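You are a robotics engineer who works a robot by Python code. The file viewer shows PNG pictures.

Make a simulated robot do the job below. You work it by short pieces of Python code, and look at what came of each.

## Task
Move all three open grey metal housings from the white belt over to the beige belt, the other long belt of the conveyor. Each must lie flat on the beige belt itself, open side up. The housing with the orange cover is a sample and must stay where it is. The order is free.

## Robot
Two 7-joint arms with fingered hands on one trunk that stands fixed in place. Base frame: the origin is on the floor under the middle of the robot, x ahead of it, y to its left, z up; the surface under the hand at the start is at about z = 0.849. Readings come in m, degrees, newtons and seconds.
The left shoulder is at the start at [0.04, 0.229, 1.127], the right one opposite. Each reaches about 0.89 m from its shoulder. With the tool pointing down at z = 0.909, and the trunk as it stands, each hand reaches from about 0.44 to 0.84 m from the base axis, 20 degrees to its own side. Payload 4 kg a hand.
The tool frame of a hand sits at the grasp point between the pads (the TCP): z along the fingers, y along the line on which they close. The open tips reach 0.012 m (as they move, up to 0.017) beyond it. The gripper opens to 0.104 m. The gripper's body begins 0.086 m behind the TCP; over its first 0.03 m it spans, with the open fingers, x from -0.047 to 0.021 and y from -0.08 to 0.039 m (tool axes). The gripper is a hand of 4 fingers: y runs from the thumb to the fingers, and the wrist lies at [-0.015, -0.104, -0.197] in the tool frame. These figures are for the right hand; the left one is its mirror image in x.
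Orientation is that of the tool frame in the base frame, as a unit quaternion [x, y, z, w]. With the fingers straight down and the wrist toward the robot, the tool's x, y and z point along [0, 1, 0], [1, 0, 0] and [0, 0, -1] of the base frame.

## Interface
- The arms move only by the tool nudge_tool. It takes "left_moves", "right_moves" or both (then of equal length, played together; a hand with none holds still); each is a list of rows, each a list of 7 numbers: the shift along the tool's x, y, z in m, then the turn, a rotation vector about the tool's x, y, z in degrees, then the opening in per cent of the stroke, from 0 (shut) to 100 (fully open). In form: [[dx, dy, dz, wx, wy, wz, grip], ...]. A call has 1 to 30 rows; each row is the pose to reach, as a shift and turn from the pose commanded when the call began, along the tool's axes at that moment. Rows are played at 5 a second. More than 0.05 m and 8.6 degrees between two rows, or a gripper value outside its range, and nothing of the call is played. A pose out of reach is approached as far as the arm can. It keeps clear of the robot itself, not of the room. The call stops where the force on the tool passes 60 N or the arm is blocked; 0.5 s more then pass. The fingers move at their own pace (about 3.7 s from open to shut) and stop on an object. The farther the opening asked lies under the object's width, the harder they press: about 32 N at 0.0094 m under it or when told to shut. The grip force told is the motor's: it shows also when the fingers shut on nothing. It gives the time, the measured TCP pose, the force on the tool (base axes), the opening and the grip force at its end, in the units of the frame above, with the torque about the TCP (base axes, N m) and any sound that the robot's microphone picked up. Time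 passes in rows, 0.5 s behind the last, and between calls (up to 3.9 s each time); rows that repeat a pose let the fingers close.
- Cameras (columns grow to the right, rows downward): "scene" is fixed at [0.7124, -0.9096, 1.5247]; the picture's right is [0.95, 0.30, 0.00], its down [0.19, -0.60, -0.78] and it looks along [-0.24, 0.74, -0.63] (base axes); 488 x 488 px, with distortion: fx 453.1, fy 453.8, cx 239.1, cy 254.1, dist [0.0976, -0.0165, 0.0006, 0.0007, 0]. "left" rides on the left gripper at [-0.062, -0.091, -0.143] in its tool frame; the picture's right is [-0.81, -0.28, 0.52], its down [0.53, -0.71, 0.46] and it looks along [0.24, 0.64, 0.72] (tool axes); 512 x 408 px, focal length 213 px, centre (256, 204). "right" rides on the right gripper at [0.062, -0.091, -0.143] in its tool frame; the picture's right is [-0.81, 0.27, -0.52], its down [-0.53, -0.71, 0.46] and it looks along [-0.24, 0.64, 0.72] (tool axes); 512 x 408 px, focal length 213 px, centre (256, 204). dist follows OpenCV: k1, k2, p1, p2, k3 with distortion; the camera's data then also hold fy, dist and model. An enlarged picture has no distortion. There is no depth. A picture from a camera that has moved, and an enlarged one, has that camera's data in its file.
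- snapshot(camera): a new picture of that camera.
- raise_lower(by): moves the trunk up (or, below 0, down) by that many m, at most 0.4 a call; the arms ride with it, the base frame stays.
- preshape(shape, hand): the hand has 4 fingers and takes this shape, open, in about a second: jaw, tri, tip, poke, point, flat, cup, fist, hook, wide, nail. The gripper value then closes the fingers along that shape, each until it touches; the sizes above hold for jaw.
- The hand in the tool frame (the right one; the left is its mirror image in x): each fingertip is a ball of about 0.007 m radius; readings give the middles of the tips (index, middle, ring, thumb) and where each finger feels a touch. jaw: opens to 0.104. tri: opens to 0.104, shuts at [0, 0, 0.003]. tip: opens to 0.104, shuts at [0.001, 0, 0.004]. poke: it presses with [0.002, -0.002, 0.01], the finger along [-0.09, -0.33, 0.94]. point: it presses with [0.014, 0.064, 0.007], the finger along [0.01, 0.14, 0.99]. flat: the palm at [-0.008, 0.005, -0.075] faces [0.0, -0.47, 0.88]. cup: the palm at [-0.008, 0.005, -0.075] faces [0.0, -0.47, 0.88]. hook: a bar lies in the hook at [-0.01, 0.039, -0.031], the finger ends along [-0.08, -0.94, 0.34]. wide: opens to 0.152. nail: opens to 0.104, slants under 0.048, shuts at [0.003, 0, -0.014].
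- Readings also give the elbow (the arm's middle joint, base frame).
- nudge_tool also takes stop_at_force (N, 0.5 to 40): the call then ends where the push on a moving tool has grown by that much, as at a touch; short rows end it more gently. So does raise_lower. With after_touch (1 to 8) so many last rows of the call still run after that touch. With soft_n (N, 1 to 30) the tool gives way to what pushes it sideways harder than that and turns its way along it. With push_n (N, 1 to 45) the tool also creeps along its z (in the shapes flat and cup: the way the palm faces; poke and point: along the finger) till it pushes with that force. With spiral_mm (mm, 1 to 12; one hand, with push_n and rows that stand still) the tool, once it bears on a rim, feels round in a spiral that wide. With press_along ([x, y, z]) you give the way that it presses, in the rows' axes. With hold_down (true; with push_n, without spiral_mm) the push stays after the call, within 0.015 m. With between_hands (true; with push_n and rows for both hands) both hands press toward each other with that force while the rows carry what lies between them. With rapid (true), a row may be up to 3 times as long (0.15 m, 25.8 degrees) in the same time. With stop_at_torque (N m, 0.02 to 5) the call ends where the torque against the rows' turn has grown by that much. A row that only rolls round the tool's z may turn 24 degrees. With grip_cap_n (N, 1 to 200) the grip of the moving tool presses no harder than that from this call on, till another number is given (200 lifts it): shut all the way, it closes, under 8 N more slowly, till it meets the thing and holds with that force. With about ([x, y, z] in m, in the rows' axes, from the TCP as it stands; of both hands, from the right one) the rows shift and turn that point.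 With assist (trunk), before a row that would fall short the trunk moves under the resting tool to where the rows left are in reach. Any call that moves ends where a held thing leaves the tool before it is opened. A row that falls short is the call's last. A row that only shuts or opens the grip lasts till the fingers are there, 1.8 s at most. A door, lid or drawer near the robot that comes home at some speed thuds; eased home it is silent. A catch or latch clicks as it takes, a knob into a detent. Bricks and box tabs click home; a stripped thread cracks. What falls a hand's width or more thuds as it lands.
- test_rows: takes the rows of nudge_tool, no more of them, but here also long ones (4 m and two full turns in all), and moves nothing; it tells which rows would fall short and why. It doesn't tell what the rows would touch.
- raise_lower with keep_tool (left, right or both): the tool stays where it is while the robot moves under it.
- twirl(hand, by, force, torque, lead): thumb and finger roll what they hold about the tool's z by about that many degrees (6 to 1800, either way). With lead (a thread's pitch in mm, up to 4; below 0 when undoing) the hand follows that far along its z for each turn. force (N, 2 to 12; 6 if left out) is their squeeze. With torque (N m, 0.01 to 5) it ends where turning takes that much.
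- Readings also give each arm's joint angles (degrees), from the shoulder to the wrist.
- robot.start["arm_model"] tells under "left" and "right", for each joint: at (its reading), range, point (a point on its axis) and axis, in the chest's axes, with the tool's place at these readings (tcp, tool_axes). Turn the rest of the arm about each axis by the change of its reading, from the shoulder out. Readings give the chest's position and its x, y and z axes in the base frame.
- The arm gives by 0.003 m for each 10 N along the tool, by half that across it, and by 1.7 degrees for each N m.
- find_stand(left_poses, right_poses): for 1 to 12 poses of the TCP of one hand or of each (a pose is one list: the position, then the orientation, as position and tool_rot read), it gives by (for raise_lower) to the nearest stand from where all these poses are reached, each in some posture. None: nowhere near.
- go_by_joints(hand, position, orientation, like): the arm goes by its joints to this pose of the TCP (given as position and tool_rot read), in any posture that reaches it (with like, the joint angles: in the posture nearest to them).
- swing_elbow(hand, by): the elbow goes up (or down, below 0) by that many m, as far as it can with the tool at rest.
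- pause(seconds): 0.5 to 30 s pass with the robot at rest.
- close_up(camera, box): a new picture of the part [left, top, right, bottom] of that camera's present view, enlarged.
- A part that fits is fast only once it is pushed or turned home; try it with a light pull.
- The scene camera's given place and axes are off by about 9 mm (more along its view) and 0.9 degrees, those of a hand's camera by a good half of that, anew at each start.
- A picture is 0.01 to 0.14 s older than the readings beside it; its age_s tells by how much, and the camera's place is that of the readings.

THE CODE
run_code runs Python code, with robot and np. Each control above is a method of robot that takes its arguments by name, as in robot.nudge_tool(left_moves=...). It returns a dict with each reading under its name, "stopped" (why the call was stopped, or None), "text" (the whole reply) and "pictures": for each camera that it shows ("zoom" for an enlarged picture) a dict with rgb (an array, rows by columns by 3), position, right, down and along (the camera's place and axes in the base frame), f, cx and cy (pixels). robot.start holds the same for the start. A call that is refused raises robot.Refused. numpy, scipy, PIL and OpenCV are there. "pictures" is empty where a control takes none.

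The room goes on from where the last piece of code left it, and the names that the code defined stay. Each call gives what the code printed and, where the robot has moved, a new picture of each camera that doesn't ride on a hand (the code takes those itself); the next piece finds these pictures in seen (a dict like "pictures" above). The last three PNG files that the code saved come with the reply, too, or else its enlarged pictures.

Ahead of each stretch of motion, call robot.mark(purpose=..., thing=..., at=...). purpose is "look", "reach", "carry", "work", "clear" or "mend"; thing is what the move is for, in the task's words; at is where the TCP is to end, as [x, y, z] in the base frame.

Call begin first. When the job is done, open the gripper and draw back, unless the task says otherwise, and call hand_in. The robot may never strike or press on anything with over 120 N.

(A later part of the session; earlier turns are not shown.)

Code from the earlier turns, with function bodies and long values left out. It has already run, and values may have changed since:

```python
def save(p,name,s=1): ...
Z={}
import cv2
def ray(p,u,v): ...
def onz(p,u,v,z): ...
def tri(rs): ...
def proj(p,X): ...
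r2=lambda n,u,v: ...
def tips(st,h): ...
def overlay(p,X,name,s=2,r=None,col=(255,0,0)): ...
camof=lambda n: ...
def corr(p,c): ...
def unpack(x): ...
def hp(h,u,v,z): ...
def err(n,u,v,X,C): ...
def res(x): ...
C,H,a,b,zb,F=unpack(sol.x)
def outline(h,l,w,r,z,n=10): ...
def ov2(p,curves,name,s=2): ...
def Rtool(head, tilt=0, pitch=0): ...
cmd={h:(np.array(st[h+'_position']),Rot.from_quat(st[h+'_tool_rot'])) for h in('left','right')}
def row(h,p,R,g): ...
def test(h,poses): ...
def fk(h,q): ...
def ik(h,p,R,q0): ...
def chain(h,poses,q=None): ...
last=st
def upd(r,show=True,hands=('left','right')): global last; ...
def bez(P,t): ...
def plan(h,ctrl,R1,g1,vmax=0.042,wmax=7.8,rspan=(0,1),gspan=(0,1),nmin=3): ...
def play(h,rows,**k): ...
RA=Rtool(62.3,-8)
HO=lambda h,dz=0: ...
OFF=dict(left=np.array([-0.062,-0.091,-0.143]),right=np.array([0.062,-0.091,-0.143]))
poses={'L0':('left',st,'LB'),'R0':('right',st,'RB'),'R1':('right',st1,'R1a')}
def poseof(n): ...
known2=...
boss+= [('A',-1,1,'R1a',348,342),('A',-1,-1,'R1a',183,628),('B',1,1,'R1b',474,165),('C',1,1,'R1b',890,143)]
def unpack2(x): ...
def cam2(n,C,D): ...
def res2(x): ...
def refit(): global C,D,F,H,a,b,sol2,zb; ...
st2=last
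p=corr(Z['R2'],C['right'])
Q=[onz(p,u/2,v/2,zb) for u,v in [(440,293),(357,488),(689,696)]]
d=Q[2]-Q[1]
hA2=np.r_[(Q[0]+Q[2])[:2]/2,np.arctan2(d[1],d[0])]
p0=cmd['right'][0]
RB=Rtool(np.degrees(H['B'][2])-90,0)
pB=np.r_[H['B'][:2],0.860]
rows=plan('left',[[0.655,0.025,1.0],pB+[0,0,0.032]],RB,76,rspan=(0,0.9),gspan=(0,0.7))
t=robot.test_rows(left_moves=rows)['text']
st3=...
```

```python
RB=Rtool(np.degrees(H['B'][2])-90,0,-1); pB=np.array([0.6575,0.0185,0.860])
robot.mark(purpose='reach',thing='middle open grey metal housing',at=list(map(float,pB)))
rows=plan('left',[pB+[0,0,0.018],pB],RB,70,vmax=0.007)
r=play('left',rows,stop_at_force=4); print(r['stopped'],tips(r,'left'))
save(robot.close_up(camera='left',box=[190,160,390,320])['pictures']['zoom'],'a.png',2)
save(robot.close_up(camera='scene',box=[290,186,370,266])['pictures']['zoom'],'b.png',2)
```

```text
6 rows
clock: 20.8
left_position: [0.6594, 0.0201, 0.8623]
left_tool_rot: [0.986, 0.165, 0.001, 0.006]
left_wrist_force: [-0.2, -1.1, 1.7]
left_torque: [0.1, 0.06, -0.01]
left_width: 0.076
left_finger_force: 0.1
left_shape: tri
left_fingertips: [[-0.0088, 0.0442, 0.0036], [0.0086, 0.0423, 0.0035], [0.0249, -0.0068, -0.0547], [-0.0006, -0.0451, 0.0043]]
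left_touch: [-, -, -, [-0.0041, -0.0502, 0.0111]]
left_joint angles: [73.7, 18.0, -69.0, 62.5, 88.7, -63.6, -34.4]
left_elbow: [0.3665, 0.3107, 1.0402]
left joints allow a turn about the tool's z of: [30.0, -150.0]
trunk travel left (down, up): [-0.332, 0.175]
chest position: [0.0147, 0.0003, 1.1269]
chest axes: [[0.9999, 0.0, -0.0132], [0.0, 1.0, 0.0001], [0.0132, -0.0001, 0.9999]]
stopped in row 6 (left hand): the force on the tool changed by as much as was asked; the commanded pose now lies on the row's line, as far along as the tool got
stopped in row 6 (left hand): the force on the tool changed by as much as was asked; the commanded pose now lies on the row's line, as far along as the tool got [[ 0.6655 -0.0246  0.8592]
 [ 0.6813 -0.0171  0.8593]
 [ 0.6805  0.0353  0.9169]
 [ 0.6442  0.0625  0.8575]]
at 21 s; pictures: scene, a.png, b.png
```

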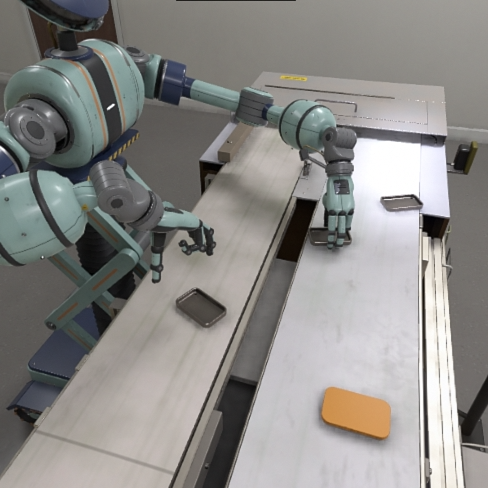

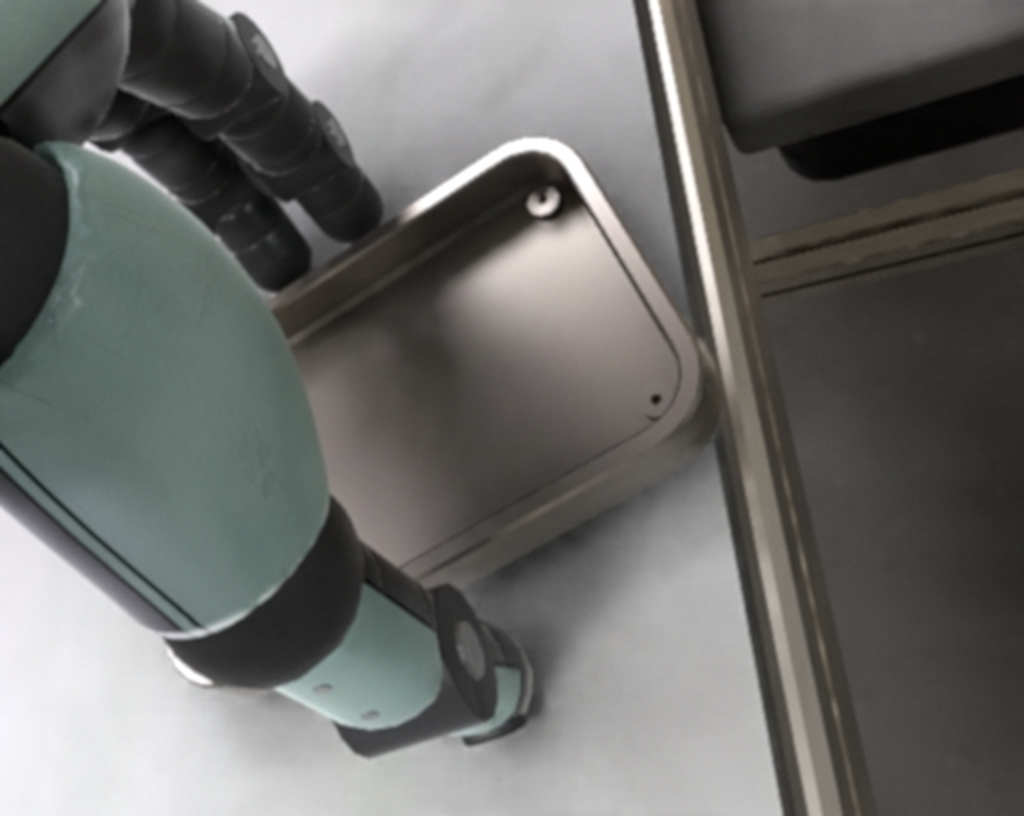

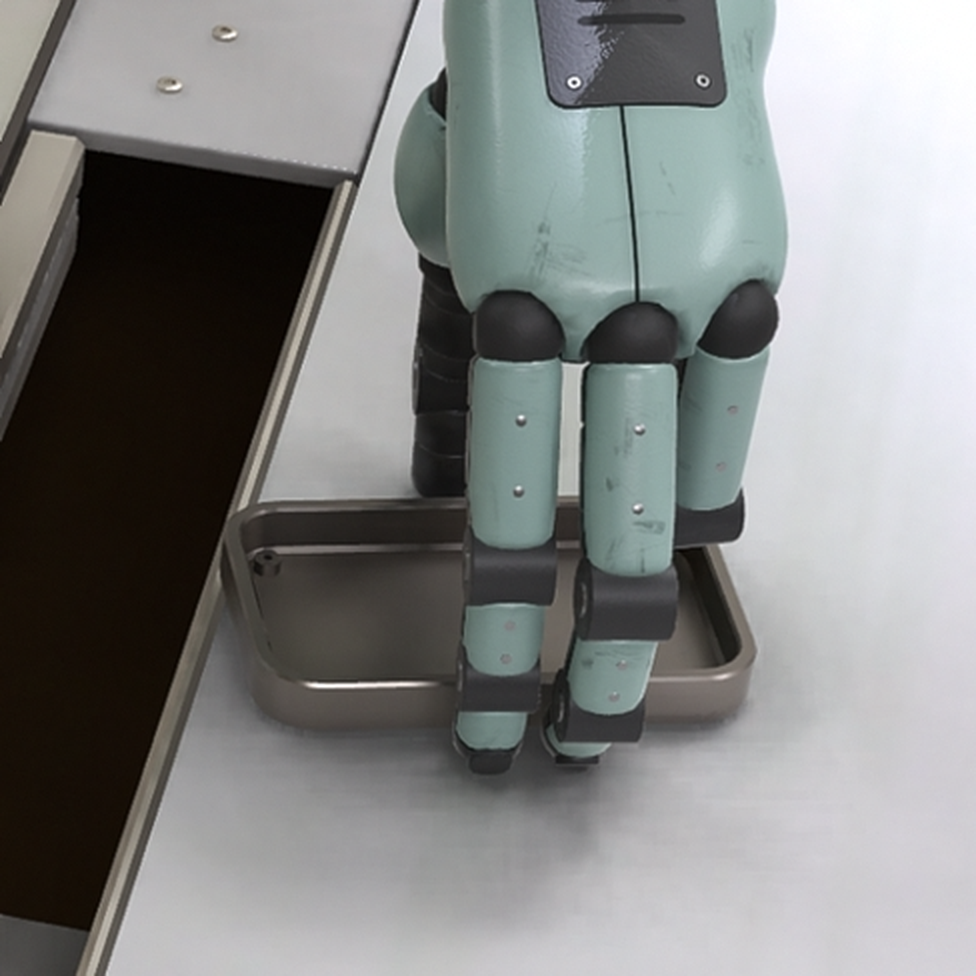

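```python
r=play('left',[[0,0.0005,0.0008,0.7,0,0,68]]+[[0,0.0005,0.0008,0.7,0,0,40]]*2,grip_cap_n=10); print(tips(r,'left'))
G0=robot.close_up(camera='left',box=[220,175,360,320])['pictures']['zoom'];save(G0,'a.png',2)
save(robot.close_up(camera='scene',box=[290,196,370,276])['pictures']['zoom'],'b.png',2)
```

```text
3 rows
clock: 22.1
left_position: [0.6597, 0.0202, 0.862]
left_tool_rot: [0.986, 0.166, 0.0, 0.0]
left_wrist_force: [0.2, -0.3, 3.9]
left_mean force: [-0.08, -0.11, 3.18]
left_torque: [0.08, 0.05, -0.03]
left_width: 0.0582
left_finger_force: 10.5
left_shape: tri
left_fingertips: [[-0.0091, 0.0355, 0.0048], [0.008, 0.0356, 0.0029], [0.0258, -0.0061, -0.0642], [0.0, -0.0381, 0.0035]]
left_touch: [[-0.0088, 0.0303, 0.0032], [0.0088, 0.0309, 0.0046], -, [-0.0011, -0.0345, 0.0048]]
left_joint angles: [74.1, 17.6, -69.3, 61.9, 88.5, -64.1, -34.3]
left_elbow: [0.3681, 0.3062, 1.0428]
left joints allow a turn about the tool's z of: [20.0, -140.0]
trunk travel left (down, up): [-0.332, 0.175]
chest position: [0.0147, 0.0004, 1.1269]
chest axes: [[0.9999, 0.0, -0.0132], [0.0, 1.0, 0.0], [0.0132, 0.0, 0.9999]]
[[ 0.6627 -0.0163  0.8572]
 [ 0.6789 -0.0108  0.8591]
 [ 0.6821  0.0344  0.9262]
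 [ 0.6472  0.0562  0.8585]]
at 22 s; pictures: scene, a.png, b.png
```

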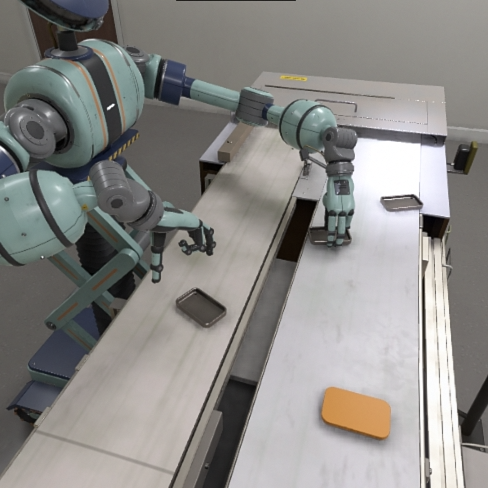

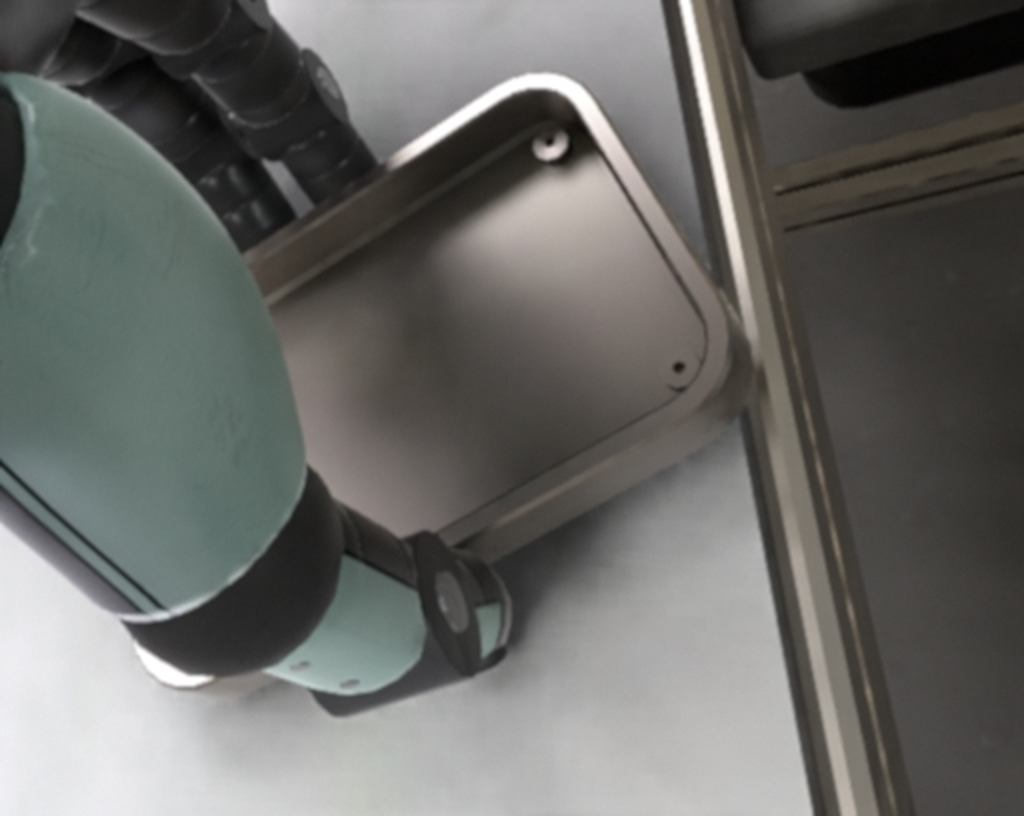

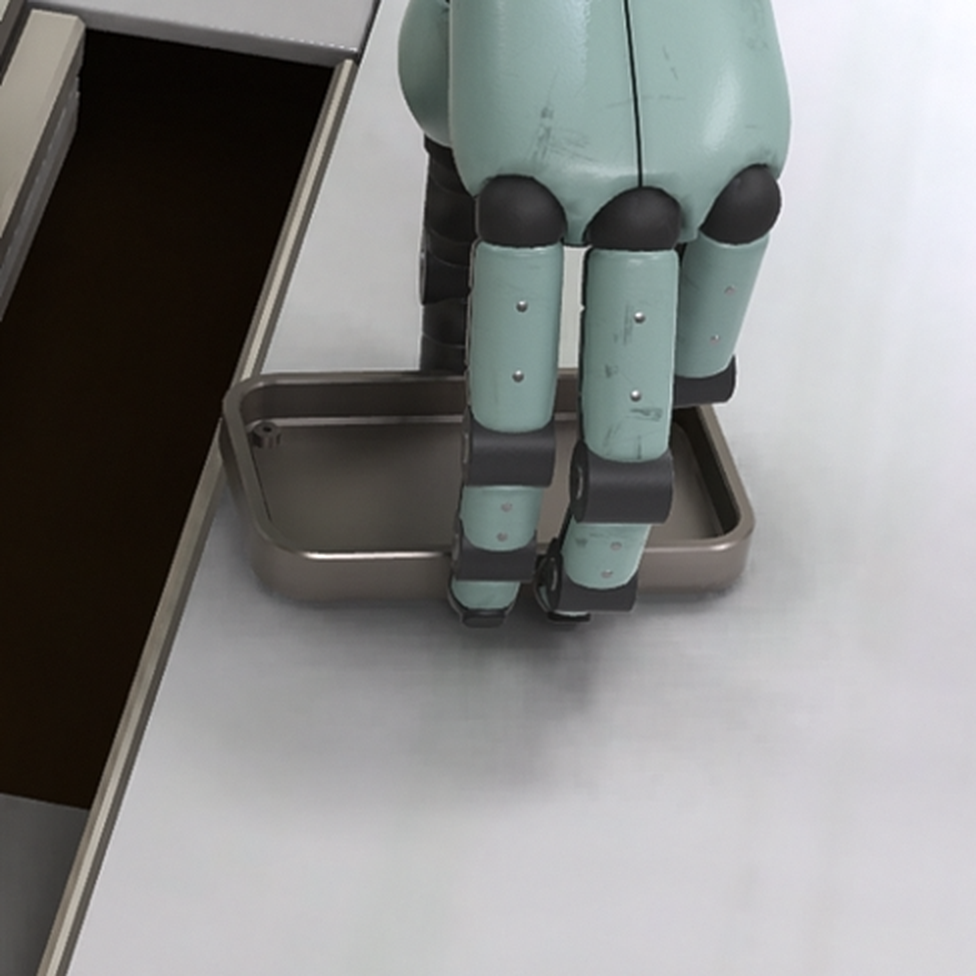

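```python
qB=np.array([0.425,-0.02,0.862])
robot.mark(purpose='carry',thing='middle open grey metal housing',at=list(map(float,qB)))
RB=Rtool(-70.9,0,0); p0=cmd['left'][0]
r=play('left',plan('left',[p0+[0,0,0.024]],RB,40,vmax=0.008)); print(r['stopped'])
G1=robot.close_up(camera='left',box=[220,175,360,320])['pictures']['zoom'];save(G1,'a.png',2)
upd(robot.pause(seconds=1.5),hands=('left',))
G2=robot.close_up(camera='left',box=[220,175,360,320])['pictures']['zoom'];save(G2,'b.png',2)
def shift(p,q,u,v,w=12):
    A=cv2.cvtColor(np.uint8(p['rgb']),cv2.COLOR_RGB2GRAY);B=cv2.cvtColor(np.uint8(q['rgb']),cv2.COLOR_RGB2GRAY)
    A=cv2.resize(A[v-w:v+w,u-w:u+w],None,fx=8,fy=8,interpolation=cv2.INTER_CUBIC);B=cv2.resize(B[v-w-14:v+w+14,u-w-14:u+w+14],None,fx=8,fy=8,interpolation=cv2.INTER_CUBIC)
    m=cv2.matchTemplate(B,A,cv2.TM_CCOEFF_NORMED); _,mx,_,l=cv2.minMaxLoc(m); return (np.array(l)/8-14)*170/p['f'],round(mx,2)
for uv in ((275,72),(339,184)): print(shift(G0,G1,*uv),shift(G1,G2,*uv))
```

```text
4 rows
clock: 23.2
left_position: [0.6593, 0.0191, 0.8859]
left_tool_rot: [0.986, 0.166, 0.0, 0.001]
left_wrist_force: [-0.1, 0.2, -0.9]
left_torque: [0.0, -0.02, 0.02]
left_width: 0.0582
left_finger_force: 10.6
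left_shape: tri
left_fingertips: [[-0.0091, 0.0355, 0.0048], [0.008, 0.0356, 0.0029], [0.025, -0.005, -0.0659], [0.0, -0.0381, 0.0035]]
left_touch: [[-0.0089, 0.0312, 0.0053], [0.0085, 0.0313, 0.0032], -, [-0.0001, -0.0319, 0.0023]]
left_joint angles: [75.7, 17.9, -68.4, 63.0, 88.7, -65.9, -32.8]
left_elbow: [0.3667, 0.3085, 1.0539]
left joints allow a turn about the tool's z of: [30.0, -150.0]
trunk travel left (down, up): [-0.332, 0.175]
chest position: [0.0152, 0.0004, 1.1269]
chest axes: [[0.9999, 0.0, -0.0137], [0.0, 1.0, 0.0001], [0.0137, -0.0001, 0.9999]]
None
clock: 24.7
left_position: [0.6593, 0.0192, 0.8863]
left_tool_rot: [0.986, 0.166, -0.001, 0.001]
left_wrist_force: [-0.5, -1.0, -0.1]
left_mean force: [-0.1, -0.17, -0.59]
left_torque: [-0.01, 0.0, -0.01]
left_width: 0.0582
left_finger_force: 10.3
left_shape: tri
left_fingertips: [[-0.0091, 0.0355, 0.0048], [0.008, 0.0356, 0.0029], [0.025, -0.005, -0.0659], [0.0, -0.0381, 0.0035]]
left_touch: [[-0.0094, 0.0312, 0.0046], [0.0088, 0.0306, 0.0023], -, [-0.0001, -0.0322, 0.0027]]
left_joint angles: [75.7, 17.9, -68.4, 63.0, 88.8, -66.0, -32.9]
left_elbow: [0.3667, 0.3085, 1.0539]
trunk travel left (down, up): [-0.332, 0.175]
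chest position: [0.0152, 0.0004, 1.1269]
chest axes: [[0.9999, 0.0, -0.0137], [0.0, 1.0, 0.0], [0.0137, 0.0, 0.9999]]
(array([0.3194, 0.213 ]), 1.0) (array([0., 0.]), 1.0)
(array([0.1775, 0.2839]), 0.99) (array([0., 0.]), 1.0)
at 25 s; pictures: scene, a.png, b.png
```

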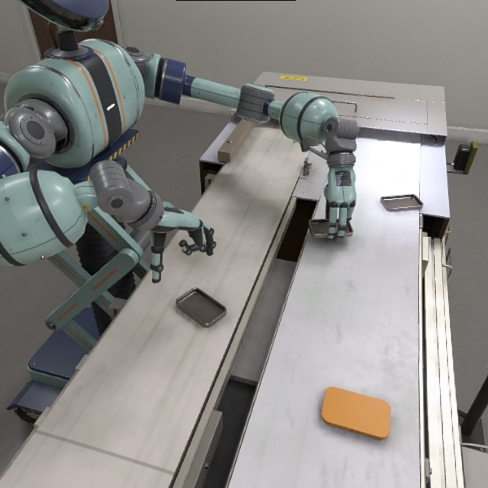

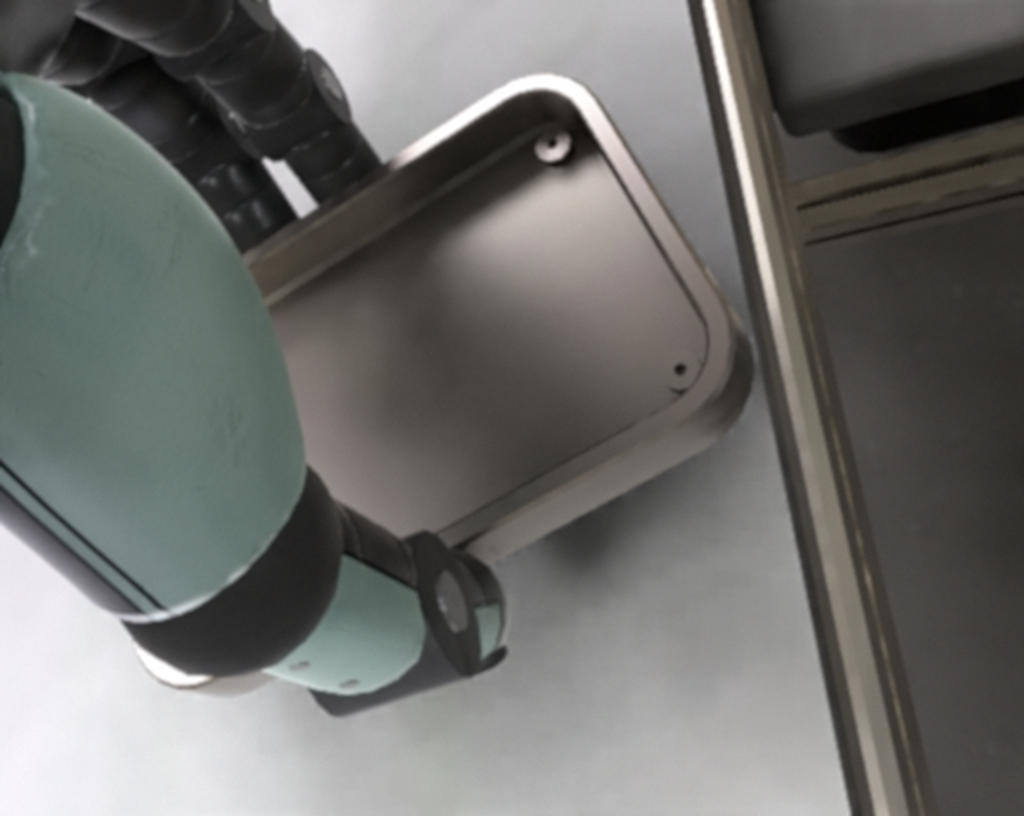

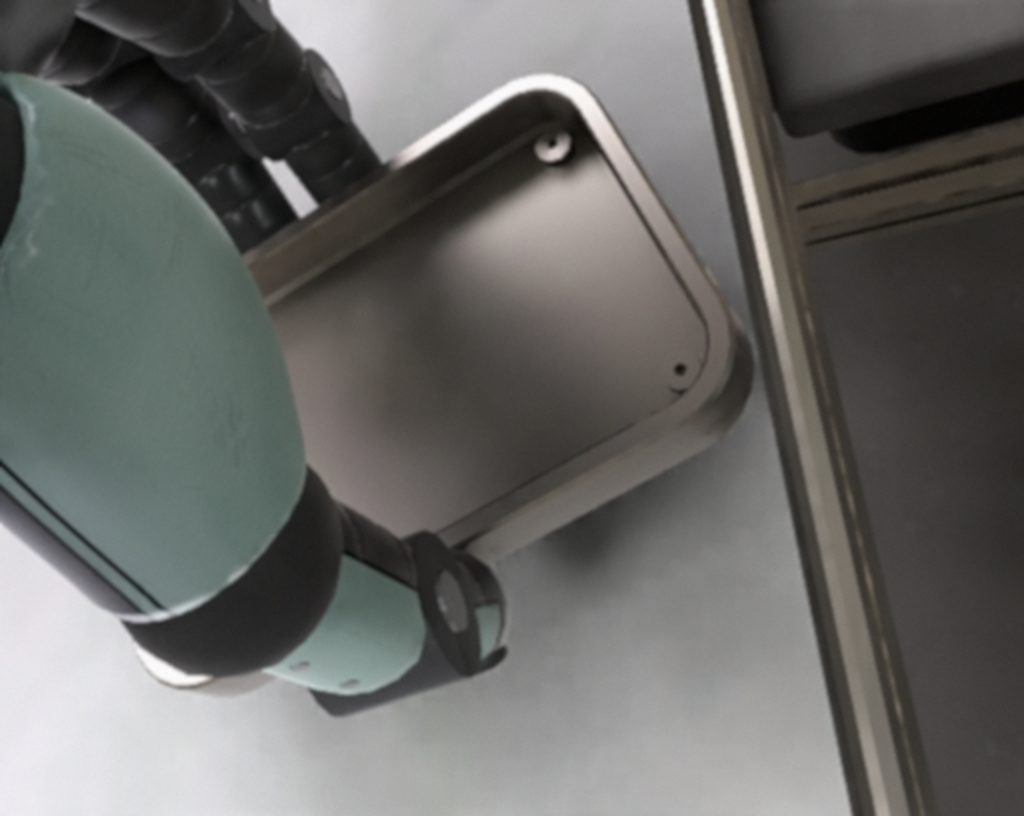

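```python
RB2=Rtool(-80,0,0)
rows=plan('left',[[0.58,0.006,0.89],[0.44,-0.018,0.895],[0.425,-0.02,0.872]],RB2,40,vmax=0.02,rspan=(0,0.5))
t=robot.test_rows(left_moves=rows)['text'];print(t)
if t.startswith('every row'):
    r=play('left',rows)
    G3=robot.close_up(camera='left',box=[220,175,360,320])['pictures']['zoom']
    for uv in ((275,72),(339,184)): print(shift(G2,G3,*uv))
    if not r['stopped']:
        p0=cmd['left'][0]
        r=play('left',plan('left',[[p0[0],p0[1],0.860]],RB2,40,vmax=0.003),stop_at_force=3); print(r['stopped'])
save(robot.close_up(camera='left',box=[220,175,360,320])['pictures']['zoom'],'a.png',2)
```

```text
every row is in reach
left fingertips at the last pose, as now bent (base frame): [[0.422, -0.057, 0.865], [0.44, -0.054, 0.866], [0.448, -0.011, 0.935], [0.418, 0.017, 0.866]]
16 rows
clock: 28.5
left_position: [0.4252, -0.019, 0.8687]
left_tool_rot: [0.996, 0.086, 0.001, -0.002]
left_wrist_force: [-0.2, -0.3, -0.6]
left_torque: [0.02, 0.01, 0.05]
left_width: 0.0579
left_finger_force: 9.9
left_shape: tri
left_fingertips: [[-0.0091, 0.0355, 0.0048], [0.008, 0.0356, 0.0029], [0.025, -0.005, -0.0659], [0.0012, -0.0377, 0.0028]]
left_touch: [[-0.0086, 0.0305, 0.0045], [0.0089, 0.0318, 0.0033], -, [0.0002, -0.0332, 0.0037]]
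left_joint angles: [67.8, 32.3, -74.4, 117.0, 73.3, -64.3, 0.5]
left_elbow: [0.3284, 0.3886, 1.0174]
left joints allow a turn about the tool's z of: [180.0, -150.0]
trunk travel left (down, up): [-0.332, 0.175]
chest position: [0.0159, -0.0003, 1.1273]
chest axes: [[0.9999, 0.0, -0.0135], [0.0, 1.0, 0.0], [0.0135, 0.0, 0.9999]]
(array([0.1065, 0.3194]), 0.98)
(array([-0.213 ,  0.7454]), 0.98)
4 rows
clock: 29.6
left_position: [0.4241, -0.0188, 0.8601]
left_tool_rot: [0.996, 0.089, 0.001, 0.001]
left_wrist_force: [0.5, 1.0, -1.2]
left_torque: [-0.02, 0.03, -0.02]
left_width: 0.0579
left_finger_force: 9.8
left_shape: tri
left_fingertips: [[-0.0091, 0.0355, 0.0048], [0.008, 0.0356, 0.0029], [0.025, -0.005, -0.0659], [0.0001, -0.0382, 0.0034]]
left_touch: [[-0.0088, 0.0313, 0.0044], [0.009, 0.031, 0.0026], -, [-0.0002, -0.0327, 0.0038]]
left_joint angles: [66.8, 32.4, -74.7, 117.0, 72.3, -63.5, 0.5]
left_elbow: [0.3231, 0.3888, 1.0155]
left joints allow a turn about the tool's z of: [180.0, -150.0]
trunk travel left (down, up): [-0.332, 0.175]
chest position: [0.0159, -0.0004, 1.1273]
chest axes: [[0.9999, 0.0, -0.0135], [0.0, 1.0, 0.0001], [0.0135, -0.0001, 0.9999]]
None
at 30 s; pictures: scene, a.png
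```

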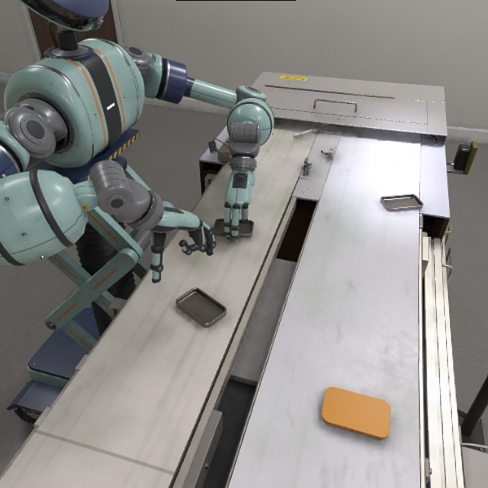

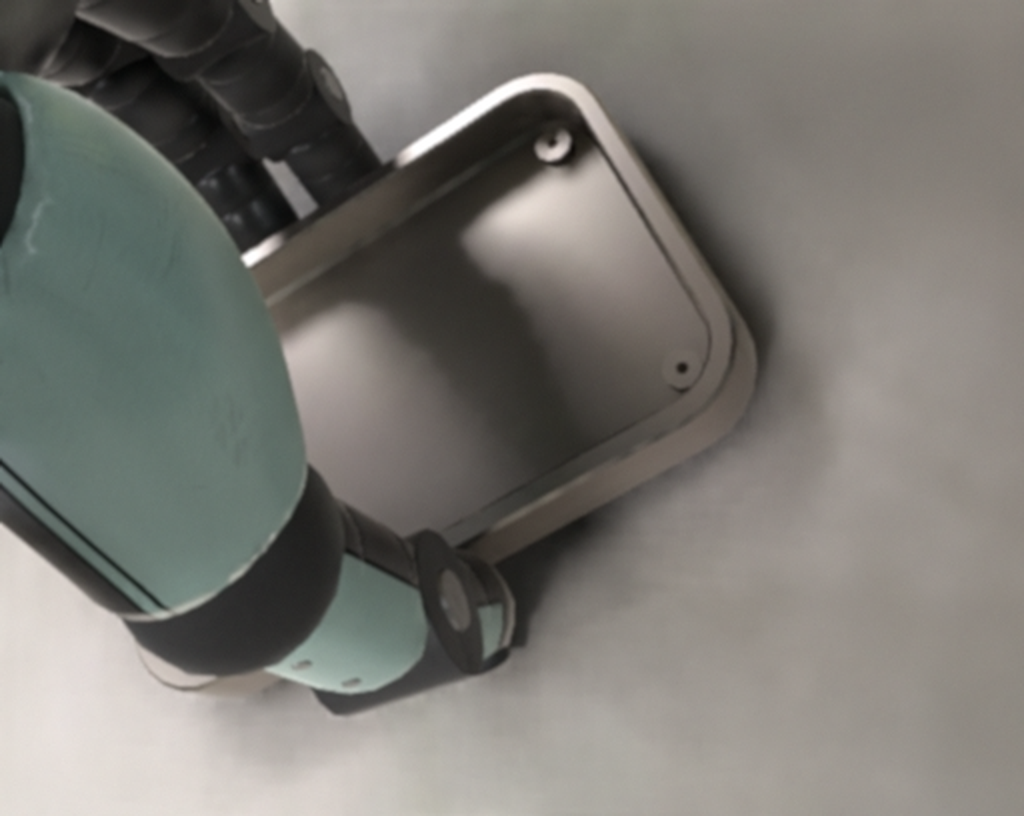

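```python
robot.mark(purpose='clear',thing='middle open grey metal housing on the beige belt',at=[0.424,-0.019,0.90])
r=play('left',[[0,0,0.0005,0,0,0,74],[0,0,-0.004,0,0,0,78],[0,0,-0.018,0,0,0,82],[0,0,-0.04,0,0,0,86]])
hC=np.degrees(H['C'][2])-90; RC=Rtool(hC,37,0)
pC=np.r_[H['C'][:2],0.8575]-RC.apply([0,0,0.0037]); print(pC)
robot.mark(purpose='reach',thing='far open grey metal housing',at=list(map(float,pC)))
rows=plan('left',[[0.47,0.01,0.96],[0.78,0.21,0.96],pC+[0,0,0.036]],RC,100,rspan=(0.15,0.85))
t=robot.test_rows(left_moves=rows+[row('left',pC,RC,100)])['text'];print(t)
if t.startswith('every row'):
    r=play('left',rows)
    r=upd(robot.preshape(shape='tip',hand='left'),hands=('left',)); print(tips(r,'left')); st4=r
    Z['L4']=robot.close_up(camera='left',box=[200,160,400,320])['pictures']['zoom']
    X=np.array(list(tips(st4,'left'))+[hp(H['C'],sx*a,sy*b,zb) for sx in(-1,1) for sy in(-1,1)])
    overlay(corr(Z['L4'],C['left']),X,'a.png'); print(np.round(proj(corr(Z['L4'],C['left']),X)*2).tolist())
    Z['S4']=robot.close_up(camera='scene',box=[360,150,440,230])['pictures']['zoom']
    overlay(corr(Z['S4'],C['scene']),X,'b.png'); print(np.round(proj(corr(Z['S4'],C['scene']),X)*2).tolist())
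```

```text
4 rows
clock: 32.5
left_position: [0.4224, -0.0211, 0.8979]
left_tool_rot: [0.996, 0.089, 0.001, 0.001]
left_wrist_force: [0.0, -0.1, 0.2]
left_torque: [-0.03, 0.03, 0.01]
left_width: 0.09
left_finger_force: 0.0
left_shape: tri
left_fingertips: [[-0.0087, 0.0511, 0.0036], [0.009, 0.0519, 0.0043], [0.025, -0.0074, -0.0551], [-0.0001, -0.0531, 0.004]]
left_joint angles: [70.1, 32.0, -72.3, 118.1, 75.8, -66.5, 2.2]
left_elbow: [0.3358, 0.3897, 1.0306]
left joints allow a turn about the tool's z of: [180.0, -150.0]
trunk travel left (down, up): [-0.332, 0.175]
chest position: [0.0159, -0.0003, 1.1273]
chest axes: [[0.9999, 0.0, -0.0135], [0.0, 1.0, 0.0], [0.0135, 0.0, 0.9999]]
[0.8157 0.2241 0.8605]
every row is in reach
left fingertips at the last pose, as now bent (base frame): [[0.836, 0.178, 0.855], [0.849, 0.183, 0.865], [0.803, 0.226, 0.922], [0.796, 0.274, 0.861]]
15 rows
clock: 36.7
left_position: [0.8159, 0.2236, 0.8988]
left_tool_rot: [0.923, 0.217, 0.308, -0.07]
left_wrist_force: [0.1, 0.0, -0.5]
left_torque: [0.03, 0.0, -0.01]
left_width: 0.1015
left_finger_force: 0.1
left_shape: tri
left_fingertips: [[-0.0099, 0.0589, 0.0026], [0.0092, 0.059, 0.0047], [0.025, -0.0074, -0.0551], [0.0002, -0.0582, 0.002]]
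left_joint angles: [75.9, 26.1, -66.7, 50.0, 74.4, -43.6, -57.8]
left_elbow: [0.356, 0.3552, 1.0612]
left joints allow a turn about the tool's z of: [10.0, -130.0]
trunk travel left (down, up): [-0.332, 0.175]
chest position: [0.0157, -0.0002, 1.1269]
chest axes: [[0.9999, 0.0, -0.0136], [0.0, 1.0, 0.0001], [0.0136, -0.0001, 0.9999]]
clock: 37.6
left_position: [0.8162, 0.2244, 0.8985]
left_tool_rot: [0.923, 0.218, 0.308, -0.071]
left_wrist_force: [0.5, 0.2, -0.8]
left_torque: [-0.04, 0.01, 0.01]
left_width: 0.1018
left_finger_force: 0.1
left_shape: tip
left_fingertips: [[0.0, 0.0565, 0.0026], [0.0087, -0.0036, -0.0424], [0.025, -0.0074, -0.0551], [0.0002, -0.0582, 0.002]]
left_joint angles: [75.9, 26.2, -66.7, 50.2, 74.3, -43.6, -57.6]
left_elbow: [0.3524, 0.3581, 1.0597]
trunk travel left (down, up): [-0.332, 0.175]
chest position: [0.0157, -0.0001, 1.1269]
chest axes: [[0.9999, 0.0, -0.0136], [0.0, 1.0, 0.0], [0.0136, 0.0, 0.9999]]
[[0.8428 0.1745 0.8966]
 [0.798  0.2195 0.9376]
 [0.8011 0.2254 0.9576]
 [0.7914 0.2771 0.8968]]
[[235.0, 186.0], [110.0, 366.0], [-43.0, 417.0], [441.0, 779.0], [576.0, 175.0], [704.0, 372.0], [395.0, 437.0], [469.0, 622.0]]
[[671.0, 621.0], [499.0, 313.0], [537.0, 217.0], [437.0, 350.0], [378.0, 718.0], [298.0, 613.0], [723.0, 686.0], [635.0, 584.0]]
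at 38 s; pictures: scene, a.png, b.png
```

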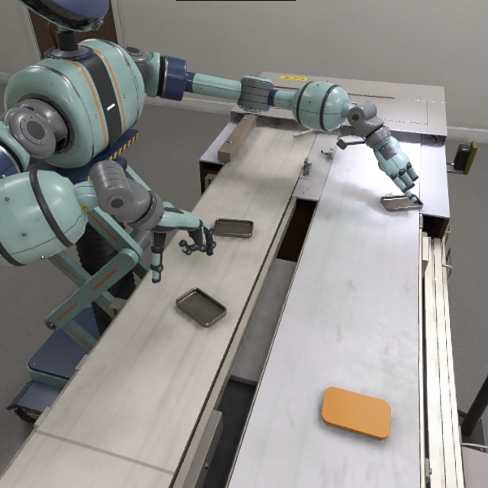

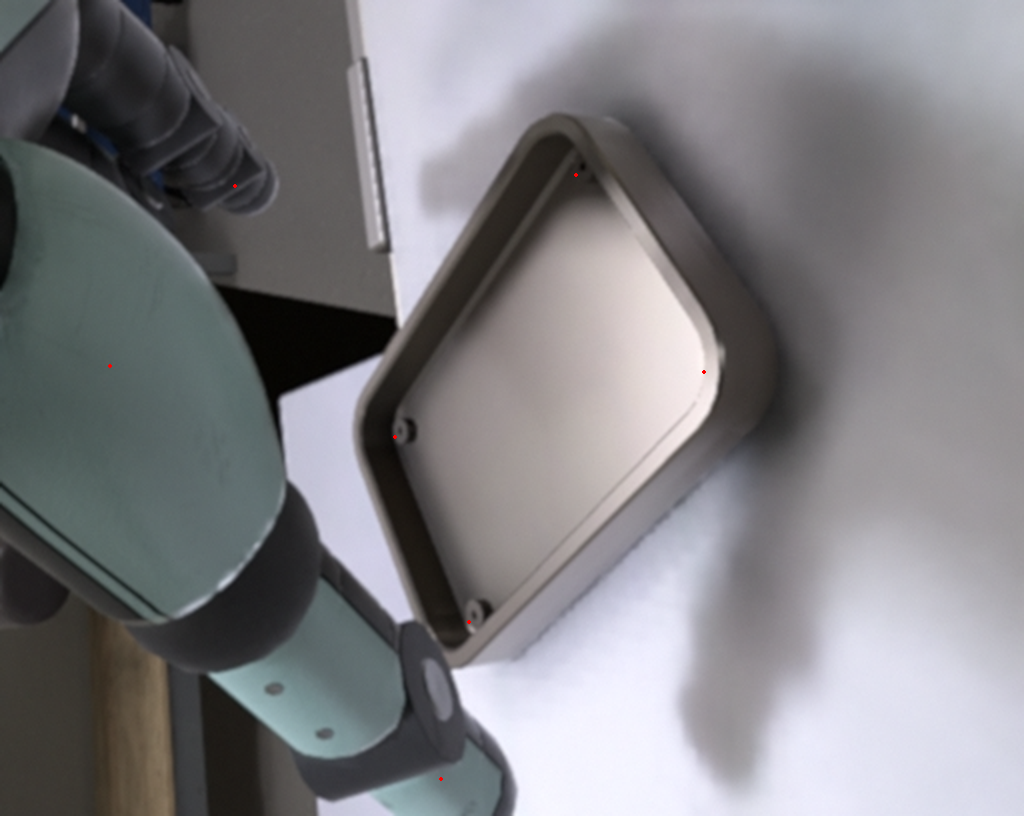

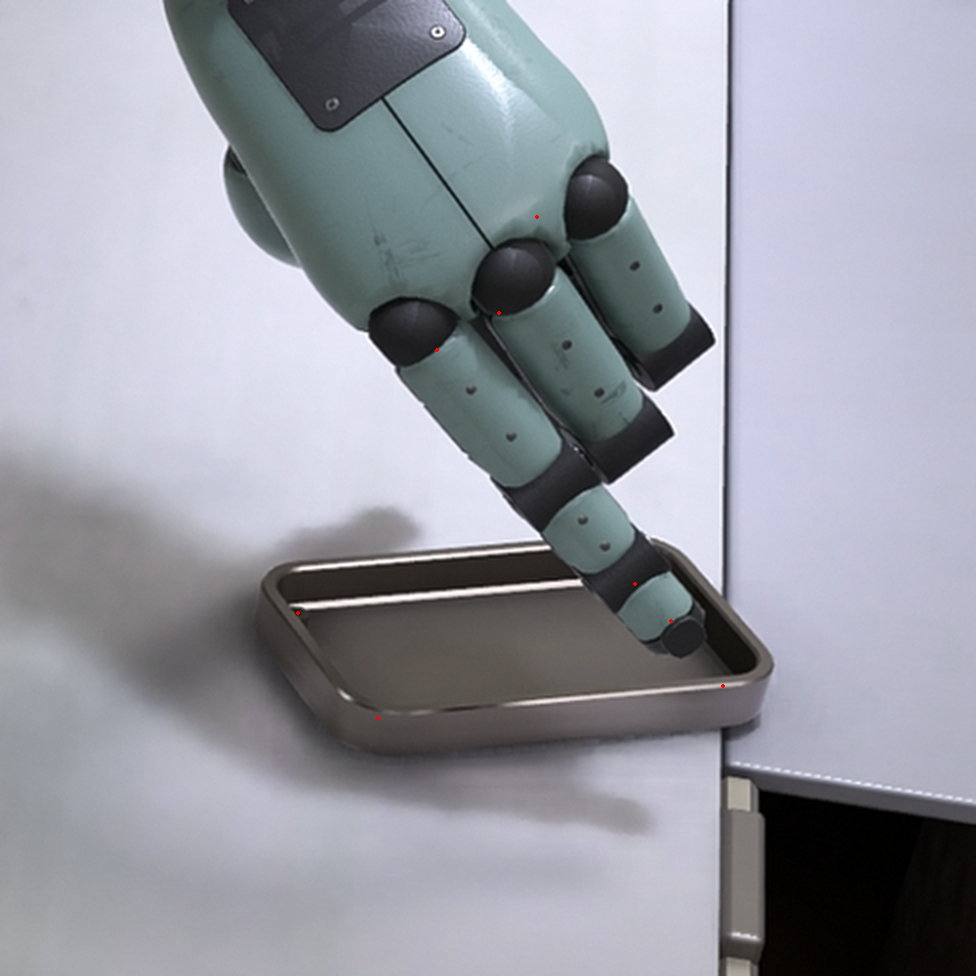

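```python
poses['L3']=('left',st3,'L3');poses['L4']=('left',st4,'L4')
boss+=[('C',-1,-1,'L4',583,167),('C',1,-1,'L4',401,431),('C',1,1,'L4',473,615),('B',-1,-1,'L3',584,280),('B',-1,1,'L3',689,470)]
known2+=[('L4',241,178,'L4',0),('L3',344,196,'L3',0),('L3',271,243,'L3',1),('S3',446,338,'L3',3),('S4',668,620,'L4',0)]
refit()
ov2(cam2('L4',C,D),HO(H['C'],zb-0.853),'a.png')
```

```text
{'scene': array([-0.0003,  0.0029,  0.0088,  0.0004,  0.0068,  0.0031]), 'left': array([-0.0046,  0.0024, -0.0018, -0.0026, -0.0063,  0.0043]), 'right': array([ 0.0022,  0.0051, -0.003 , -0.0045,  0.0046, -0.0023])}
{'A': (array([ 0.7141, -0.3288]), np.float64(-27.721475163686154)), 'B': (array([0.6573, 0.0182]), np.float64(19.133882370976867)), 'C': (array([0.8172, 0.2246]), np.float64(26.310440677128614))} 0.03981824544624623 0.021440239492877385 0.8542842012787917
{'L0': array([ 0.    , -0.0011,  0.001 ,  0.0003, -0.0001, -0.0006]), 'R0': array([ 0.0003,  0.0008, -0.0003, -0.0006,  0.0002, -0.0004]), 'R1': array([-0.0005, -0.0001,  0.0008,  0.0002,  0.    ,  0.0003]), 'L3': array([-0.0009,  0.001 , -0.0012,  0.0003, -0.    ,  0.0001]), 'L4': array([-0.0009,  0.0001,  0.0005, -0.0003, -0.0004,  0.0003])}
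[ 0.3 -0.5 -0.7  0.5 -0.4 -0.1  0.3  0.4 -0.7 -0.7  1.2 -0.3 -0.5 -0.3
  1.1 -1.1 -0.   0.2 -0.4  0.2  0.9 -0.2  0.2 -1.   1.4  0.  -3.   1.6
 -0.2  0.3 -0.6  0.6  0.6 -0.   0.8  0.   0.1 -0.1  0.4 -0.6  0.2 -0.
  0.1  0.1  0.3 -0.1  0.2  0.2 -0.7  0.2 -0.5 -0.5  0.1 -0.   0.   0.
  0.7 -0.1 -0.  -0.2  0.1  0.1  0.1 -0.1 -0.1  0.   0.2 -0.4  0.8 -0.4
  0.4 -0.2  0.4  0.7  0.2 -0.  -0.3 -0.4  0.1 -0.4  0.4 -0.1 -0.3  0.7
 -1.1  0.8  0.3 -0.2 -0.2 -0.5 -0.3  0.4 -0.4  0.6 -0.5 -0.1 -0.5 -0.1
  0.4  0.1  0.  -0.1 -0.9 -0.1  0.6  0.3 -0.4  0.6  0.3 -0.4 -0.   0.4
  1.3  0.   0.7  0.3 -1.2  0.6 -0.5 -0.4 -1.   0.7  0.6  1.3 -0.8 -0.7
  0.8 -0.4  0.  -0.7  0.7  0.2 -0.1 -0.3  0.   0.3  0.3  0.2  0.5 -0.2
 -0.3  0.1 -0.2  0.1 -1.4 -0.3 -0.3 -0.1  0.5  0.1  0.   0.1 -0.4  0.4
 -0.7 -0.6  0.6 -0.8  0.1 -0.   0.   1.2  0.   0.2 -0.6  0.1  0.3 -0.1
 -0.2  0.2  0.4  0.1  0.3]
at 38 s; pictures: a.png
```

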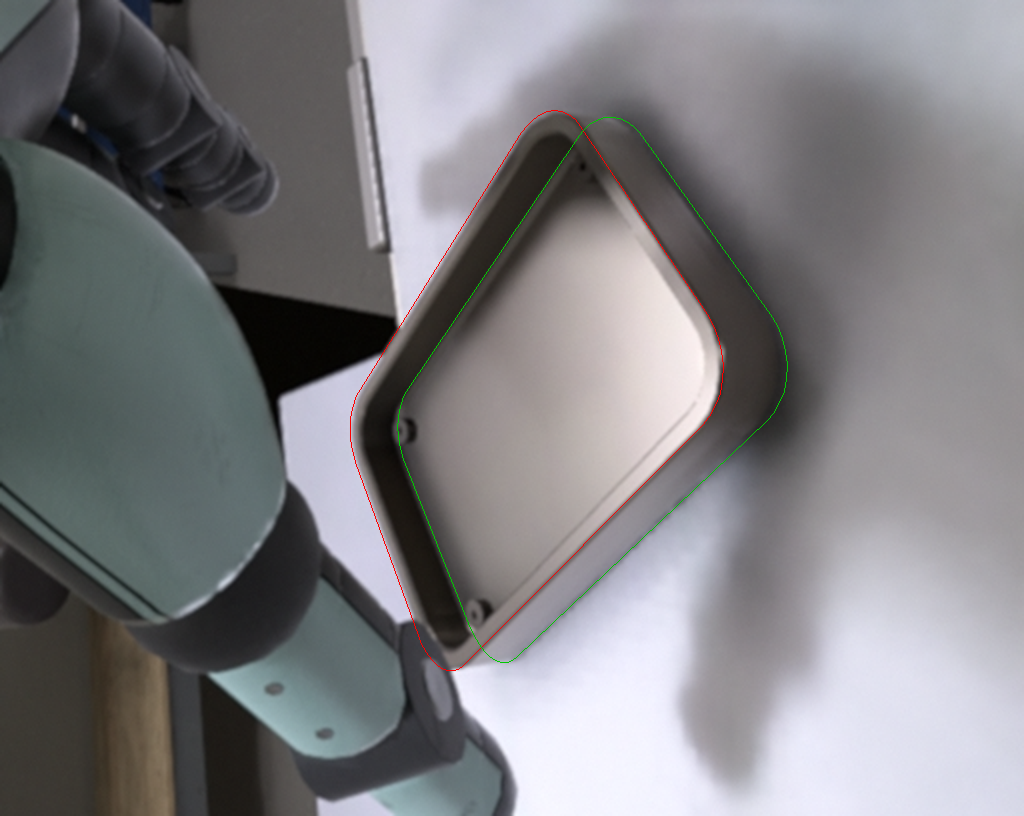

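```python
cmd['left']=(cmd['left'][0]+D['L4'][:3],cmd['left'][1])
hC=np.degrees(H['C'][2])-90; RC=Rtool(hC,37,0)
pC=np.r_[H['C'][:2],0.856]-RC.apply([0,0,0.0037]); print(pC)
robot.mark(purpose='reach',thing='far open grey metal housing',at=list(map(float,pC)))
rows=plan('left',[pC+[0,0,0.018],pC],RC,69,vmax=0.007,gspan=(0,0.7))
r=play('left',rows,stop_at_force=3); print(r['stopped'],tips(r,'left')); st5=r
Z['L5']=robot.close_up(camera='left',box=[200,150,400,310])['pictures']['zoom'];save(Z['L5'],'a.png',2)
save(robot.close_up(camera='scene',box=[360,160,440,240])['pictures']['zoom'],'b.png',2)
```

```text
[0.8152 0.2236 0.859 ]
8 rows
clock: 39.9
left_position: [0.8178, 0.2235, 0.8616]
left_tool_rot: [0.924, 0.214, 0.309, -0.071]
left_wrist_force: [-0.2, -1.2, 3.2]
left_torque: [-0.03, -0.05, -0.01]
left_width: 0.0622
left_finger_force: 1.2
left_shape: tip
left_fingertips: [[-0.0002, 0.0384, 0.0039], [0.0085, -0.004, -0.0494], [0.0257, -0.0063, -0.058], [0.0011, -0.0375, 0.0031]]
left_touch: [[-0.0003, 0.0358, 0.0066], -, -, [0.0004, -0.0343, 0.0057]]
left_joint angles: [72.8, 24.5, -65.8, 46.7, 74.9, -40.5, -61.7]
left_elbow: [0.3519, 0.3428, 1.0394]
left joints allow a turn about the tool's z of: [10.0, -10.0]
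trunk travel left (down, up): [-0.332, 0.175]
chest position: [0.0152, -0.0002, 1.1269]
chest axes: [[0.9999, 0.0, -0.0131], [0.0, 1.0, 0.0001], [0.0131, -0.0001, 0.9999]]
None [[0.8366 0.19   0.8584]
 [0.7954 0.2171 0.9062]
 [0.8021 0.2229 0.9234]
 [0.8038 0.2584 0.8597]]
at 40 s; pictures: scene, a.png, b.png
```

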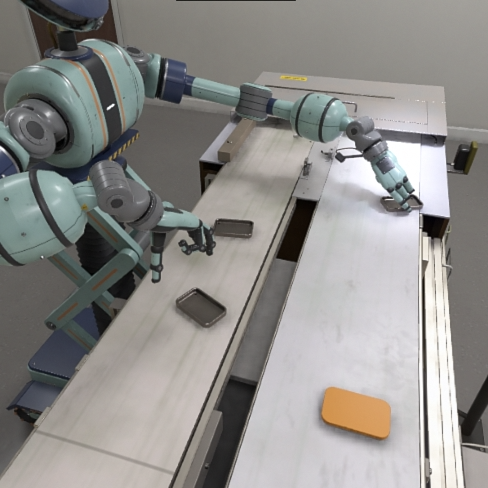

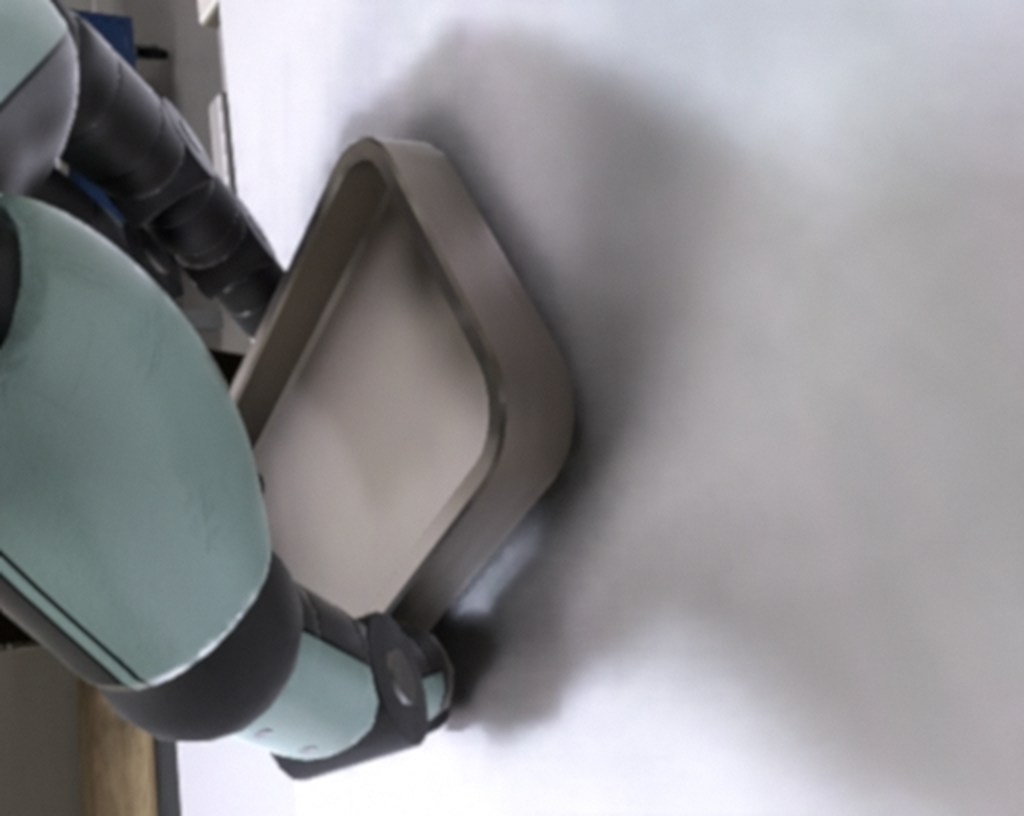

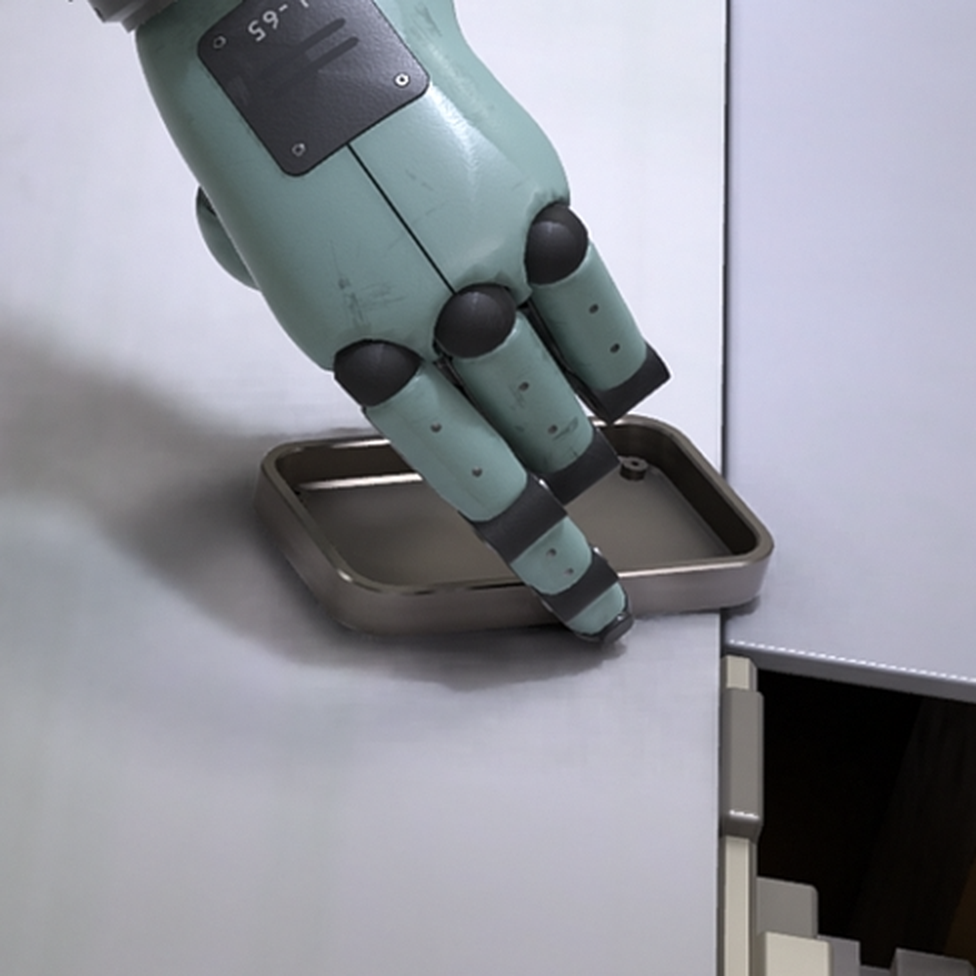

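```python
Z['S5']=robot.close_up(camera='scene',box=[360,160,440,240])['pictures']['zoom']
ps=corr(Z['S5'],C['scene']); hc=H['C']; ul=np.array([np.cos(hc[2]),np.sin(hc[2]),0]); uw=np.array([-ul[1],ul[0],0]); c3=np.r_[hc[:2],0]
o,d=ray(ps,597/2,610/2); X=o+d*((-0.038-(o-c3)@uw)/(d@uw)); print('index',X,(X-c3)@ul)
print('boss',onz(ps,634/2,464/2,zb),hp(hc,a,b,zb))
print('tcp by cam',Z['L5']['position']-cmd['left'][1].apply(OFF['left']))
poses['L5']=('left',st5,'L5'); D['L5']=np.zeros(6)
ov2(cam2('L5',C,D),[outline(hc,0.0985,0.0612,0.011,0.8612),outline(hc,0.0985,0.0612,0.011,0.850)],'a.png')
overlay(ps,tips(st5,'left'),'b.png',r=0.007)
```

```text
index [0.8362 0.1916 0.8571] 0.002448880627694189
boss [0.8435 0.2608 0.8543] [0.8434 0.2615 0.8543]
tcp by cam [0.8157 0.2252 0.8601]
at 40 s; pictures: a.png, b.png
```

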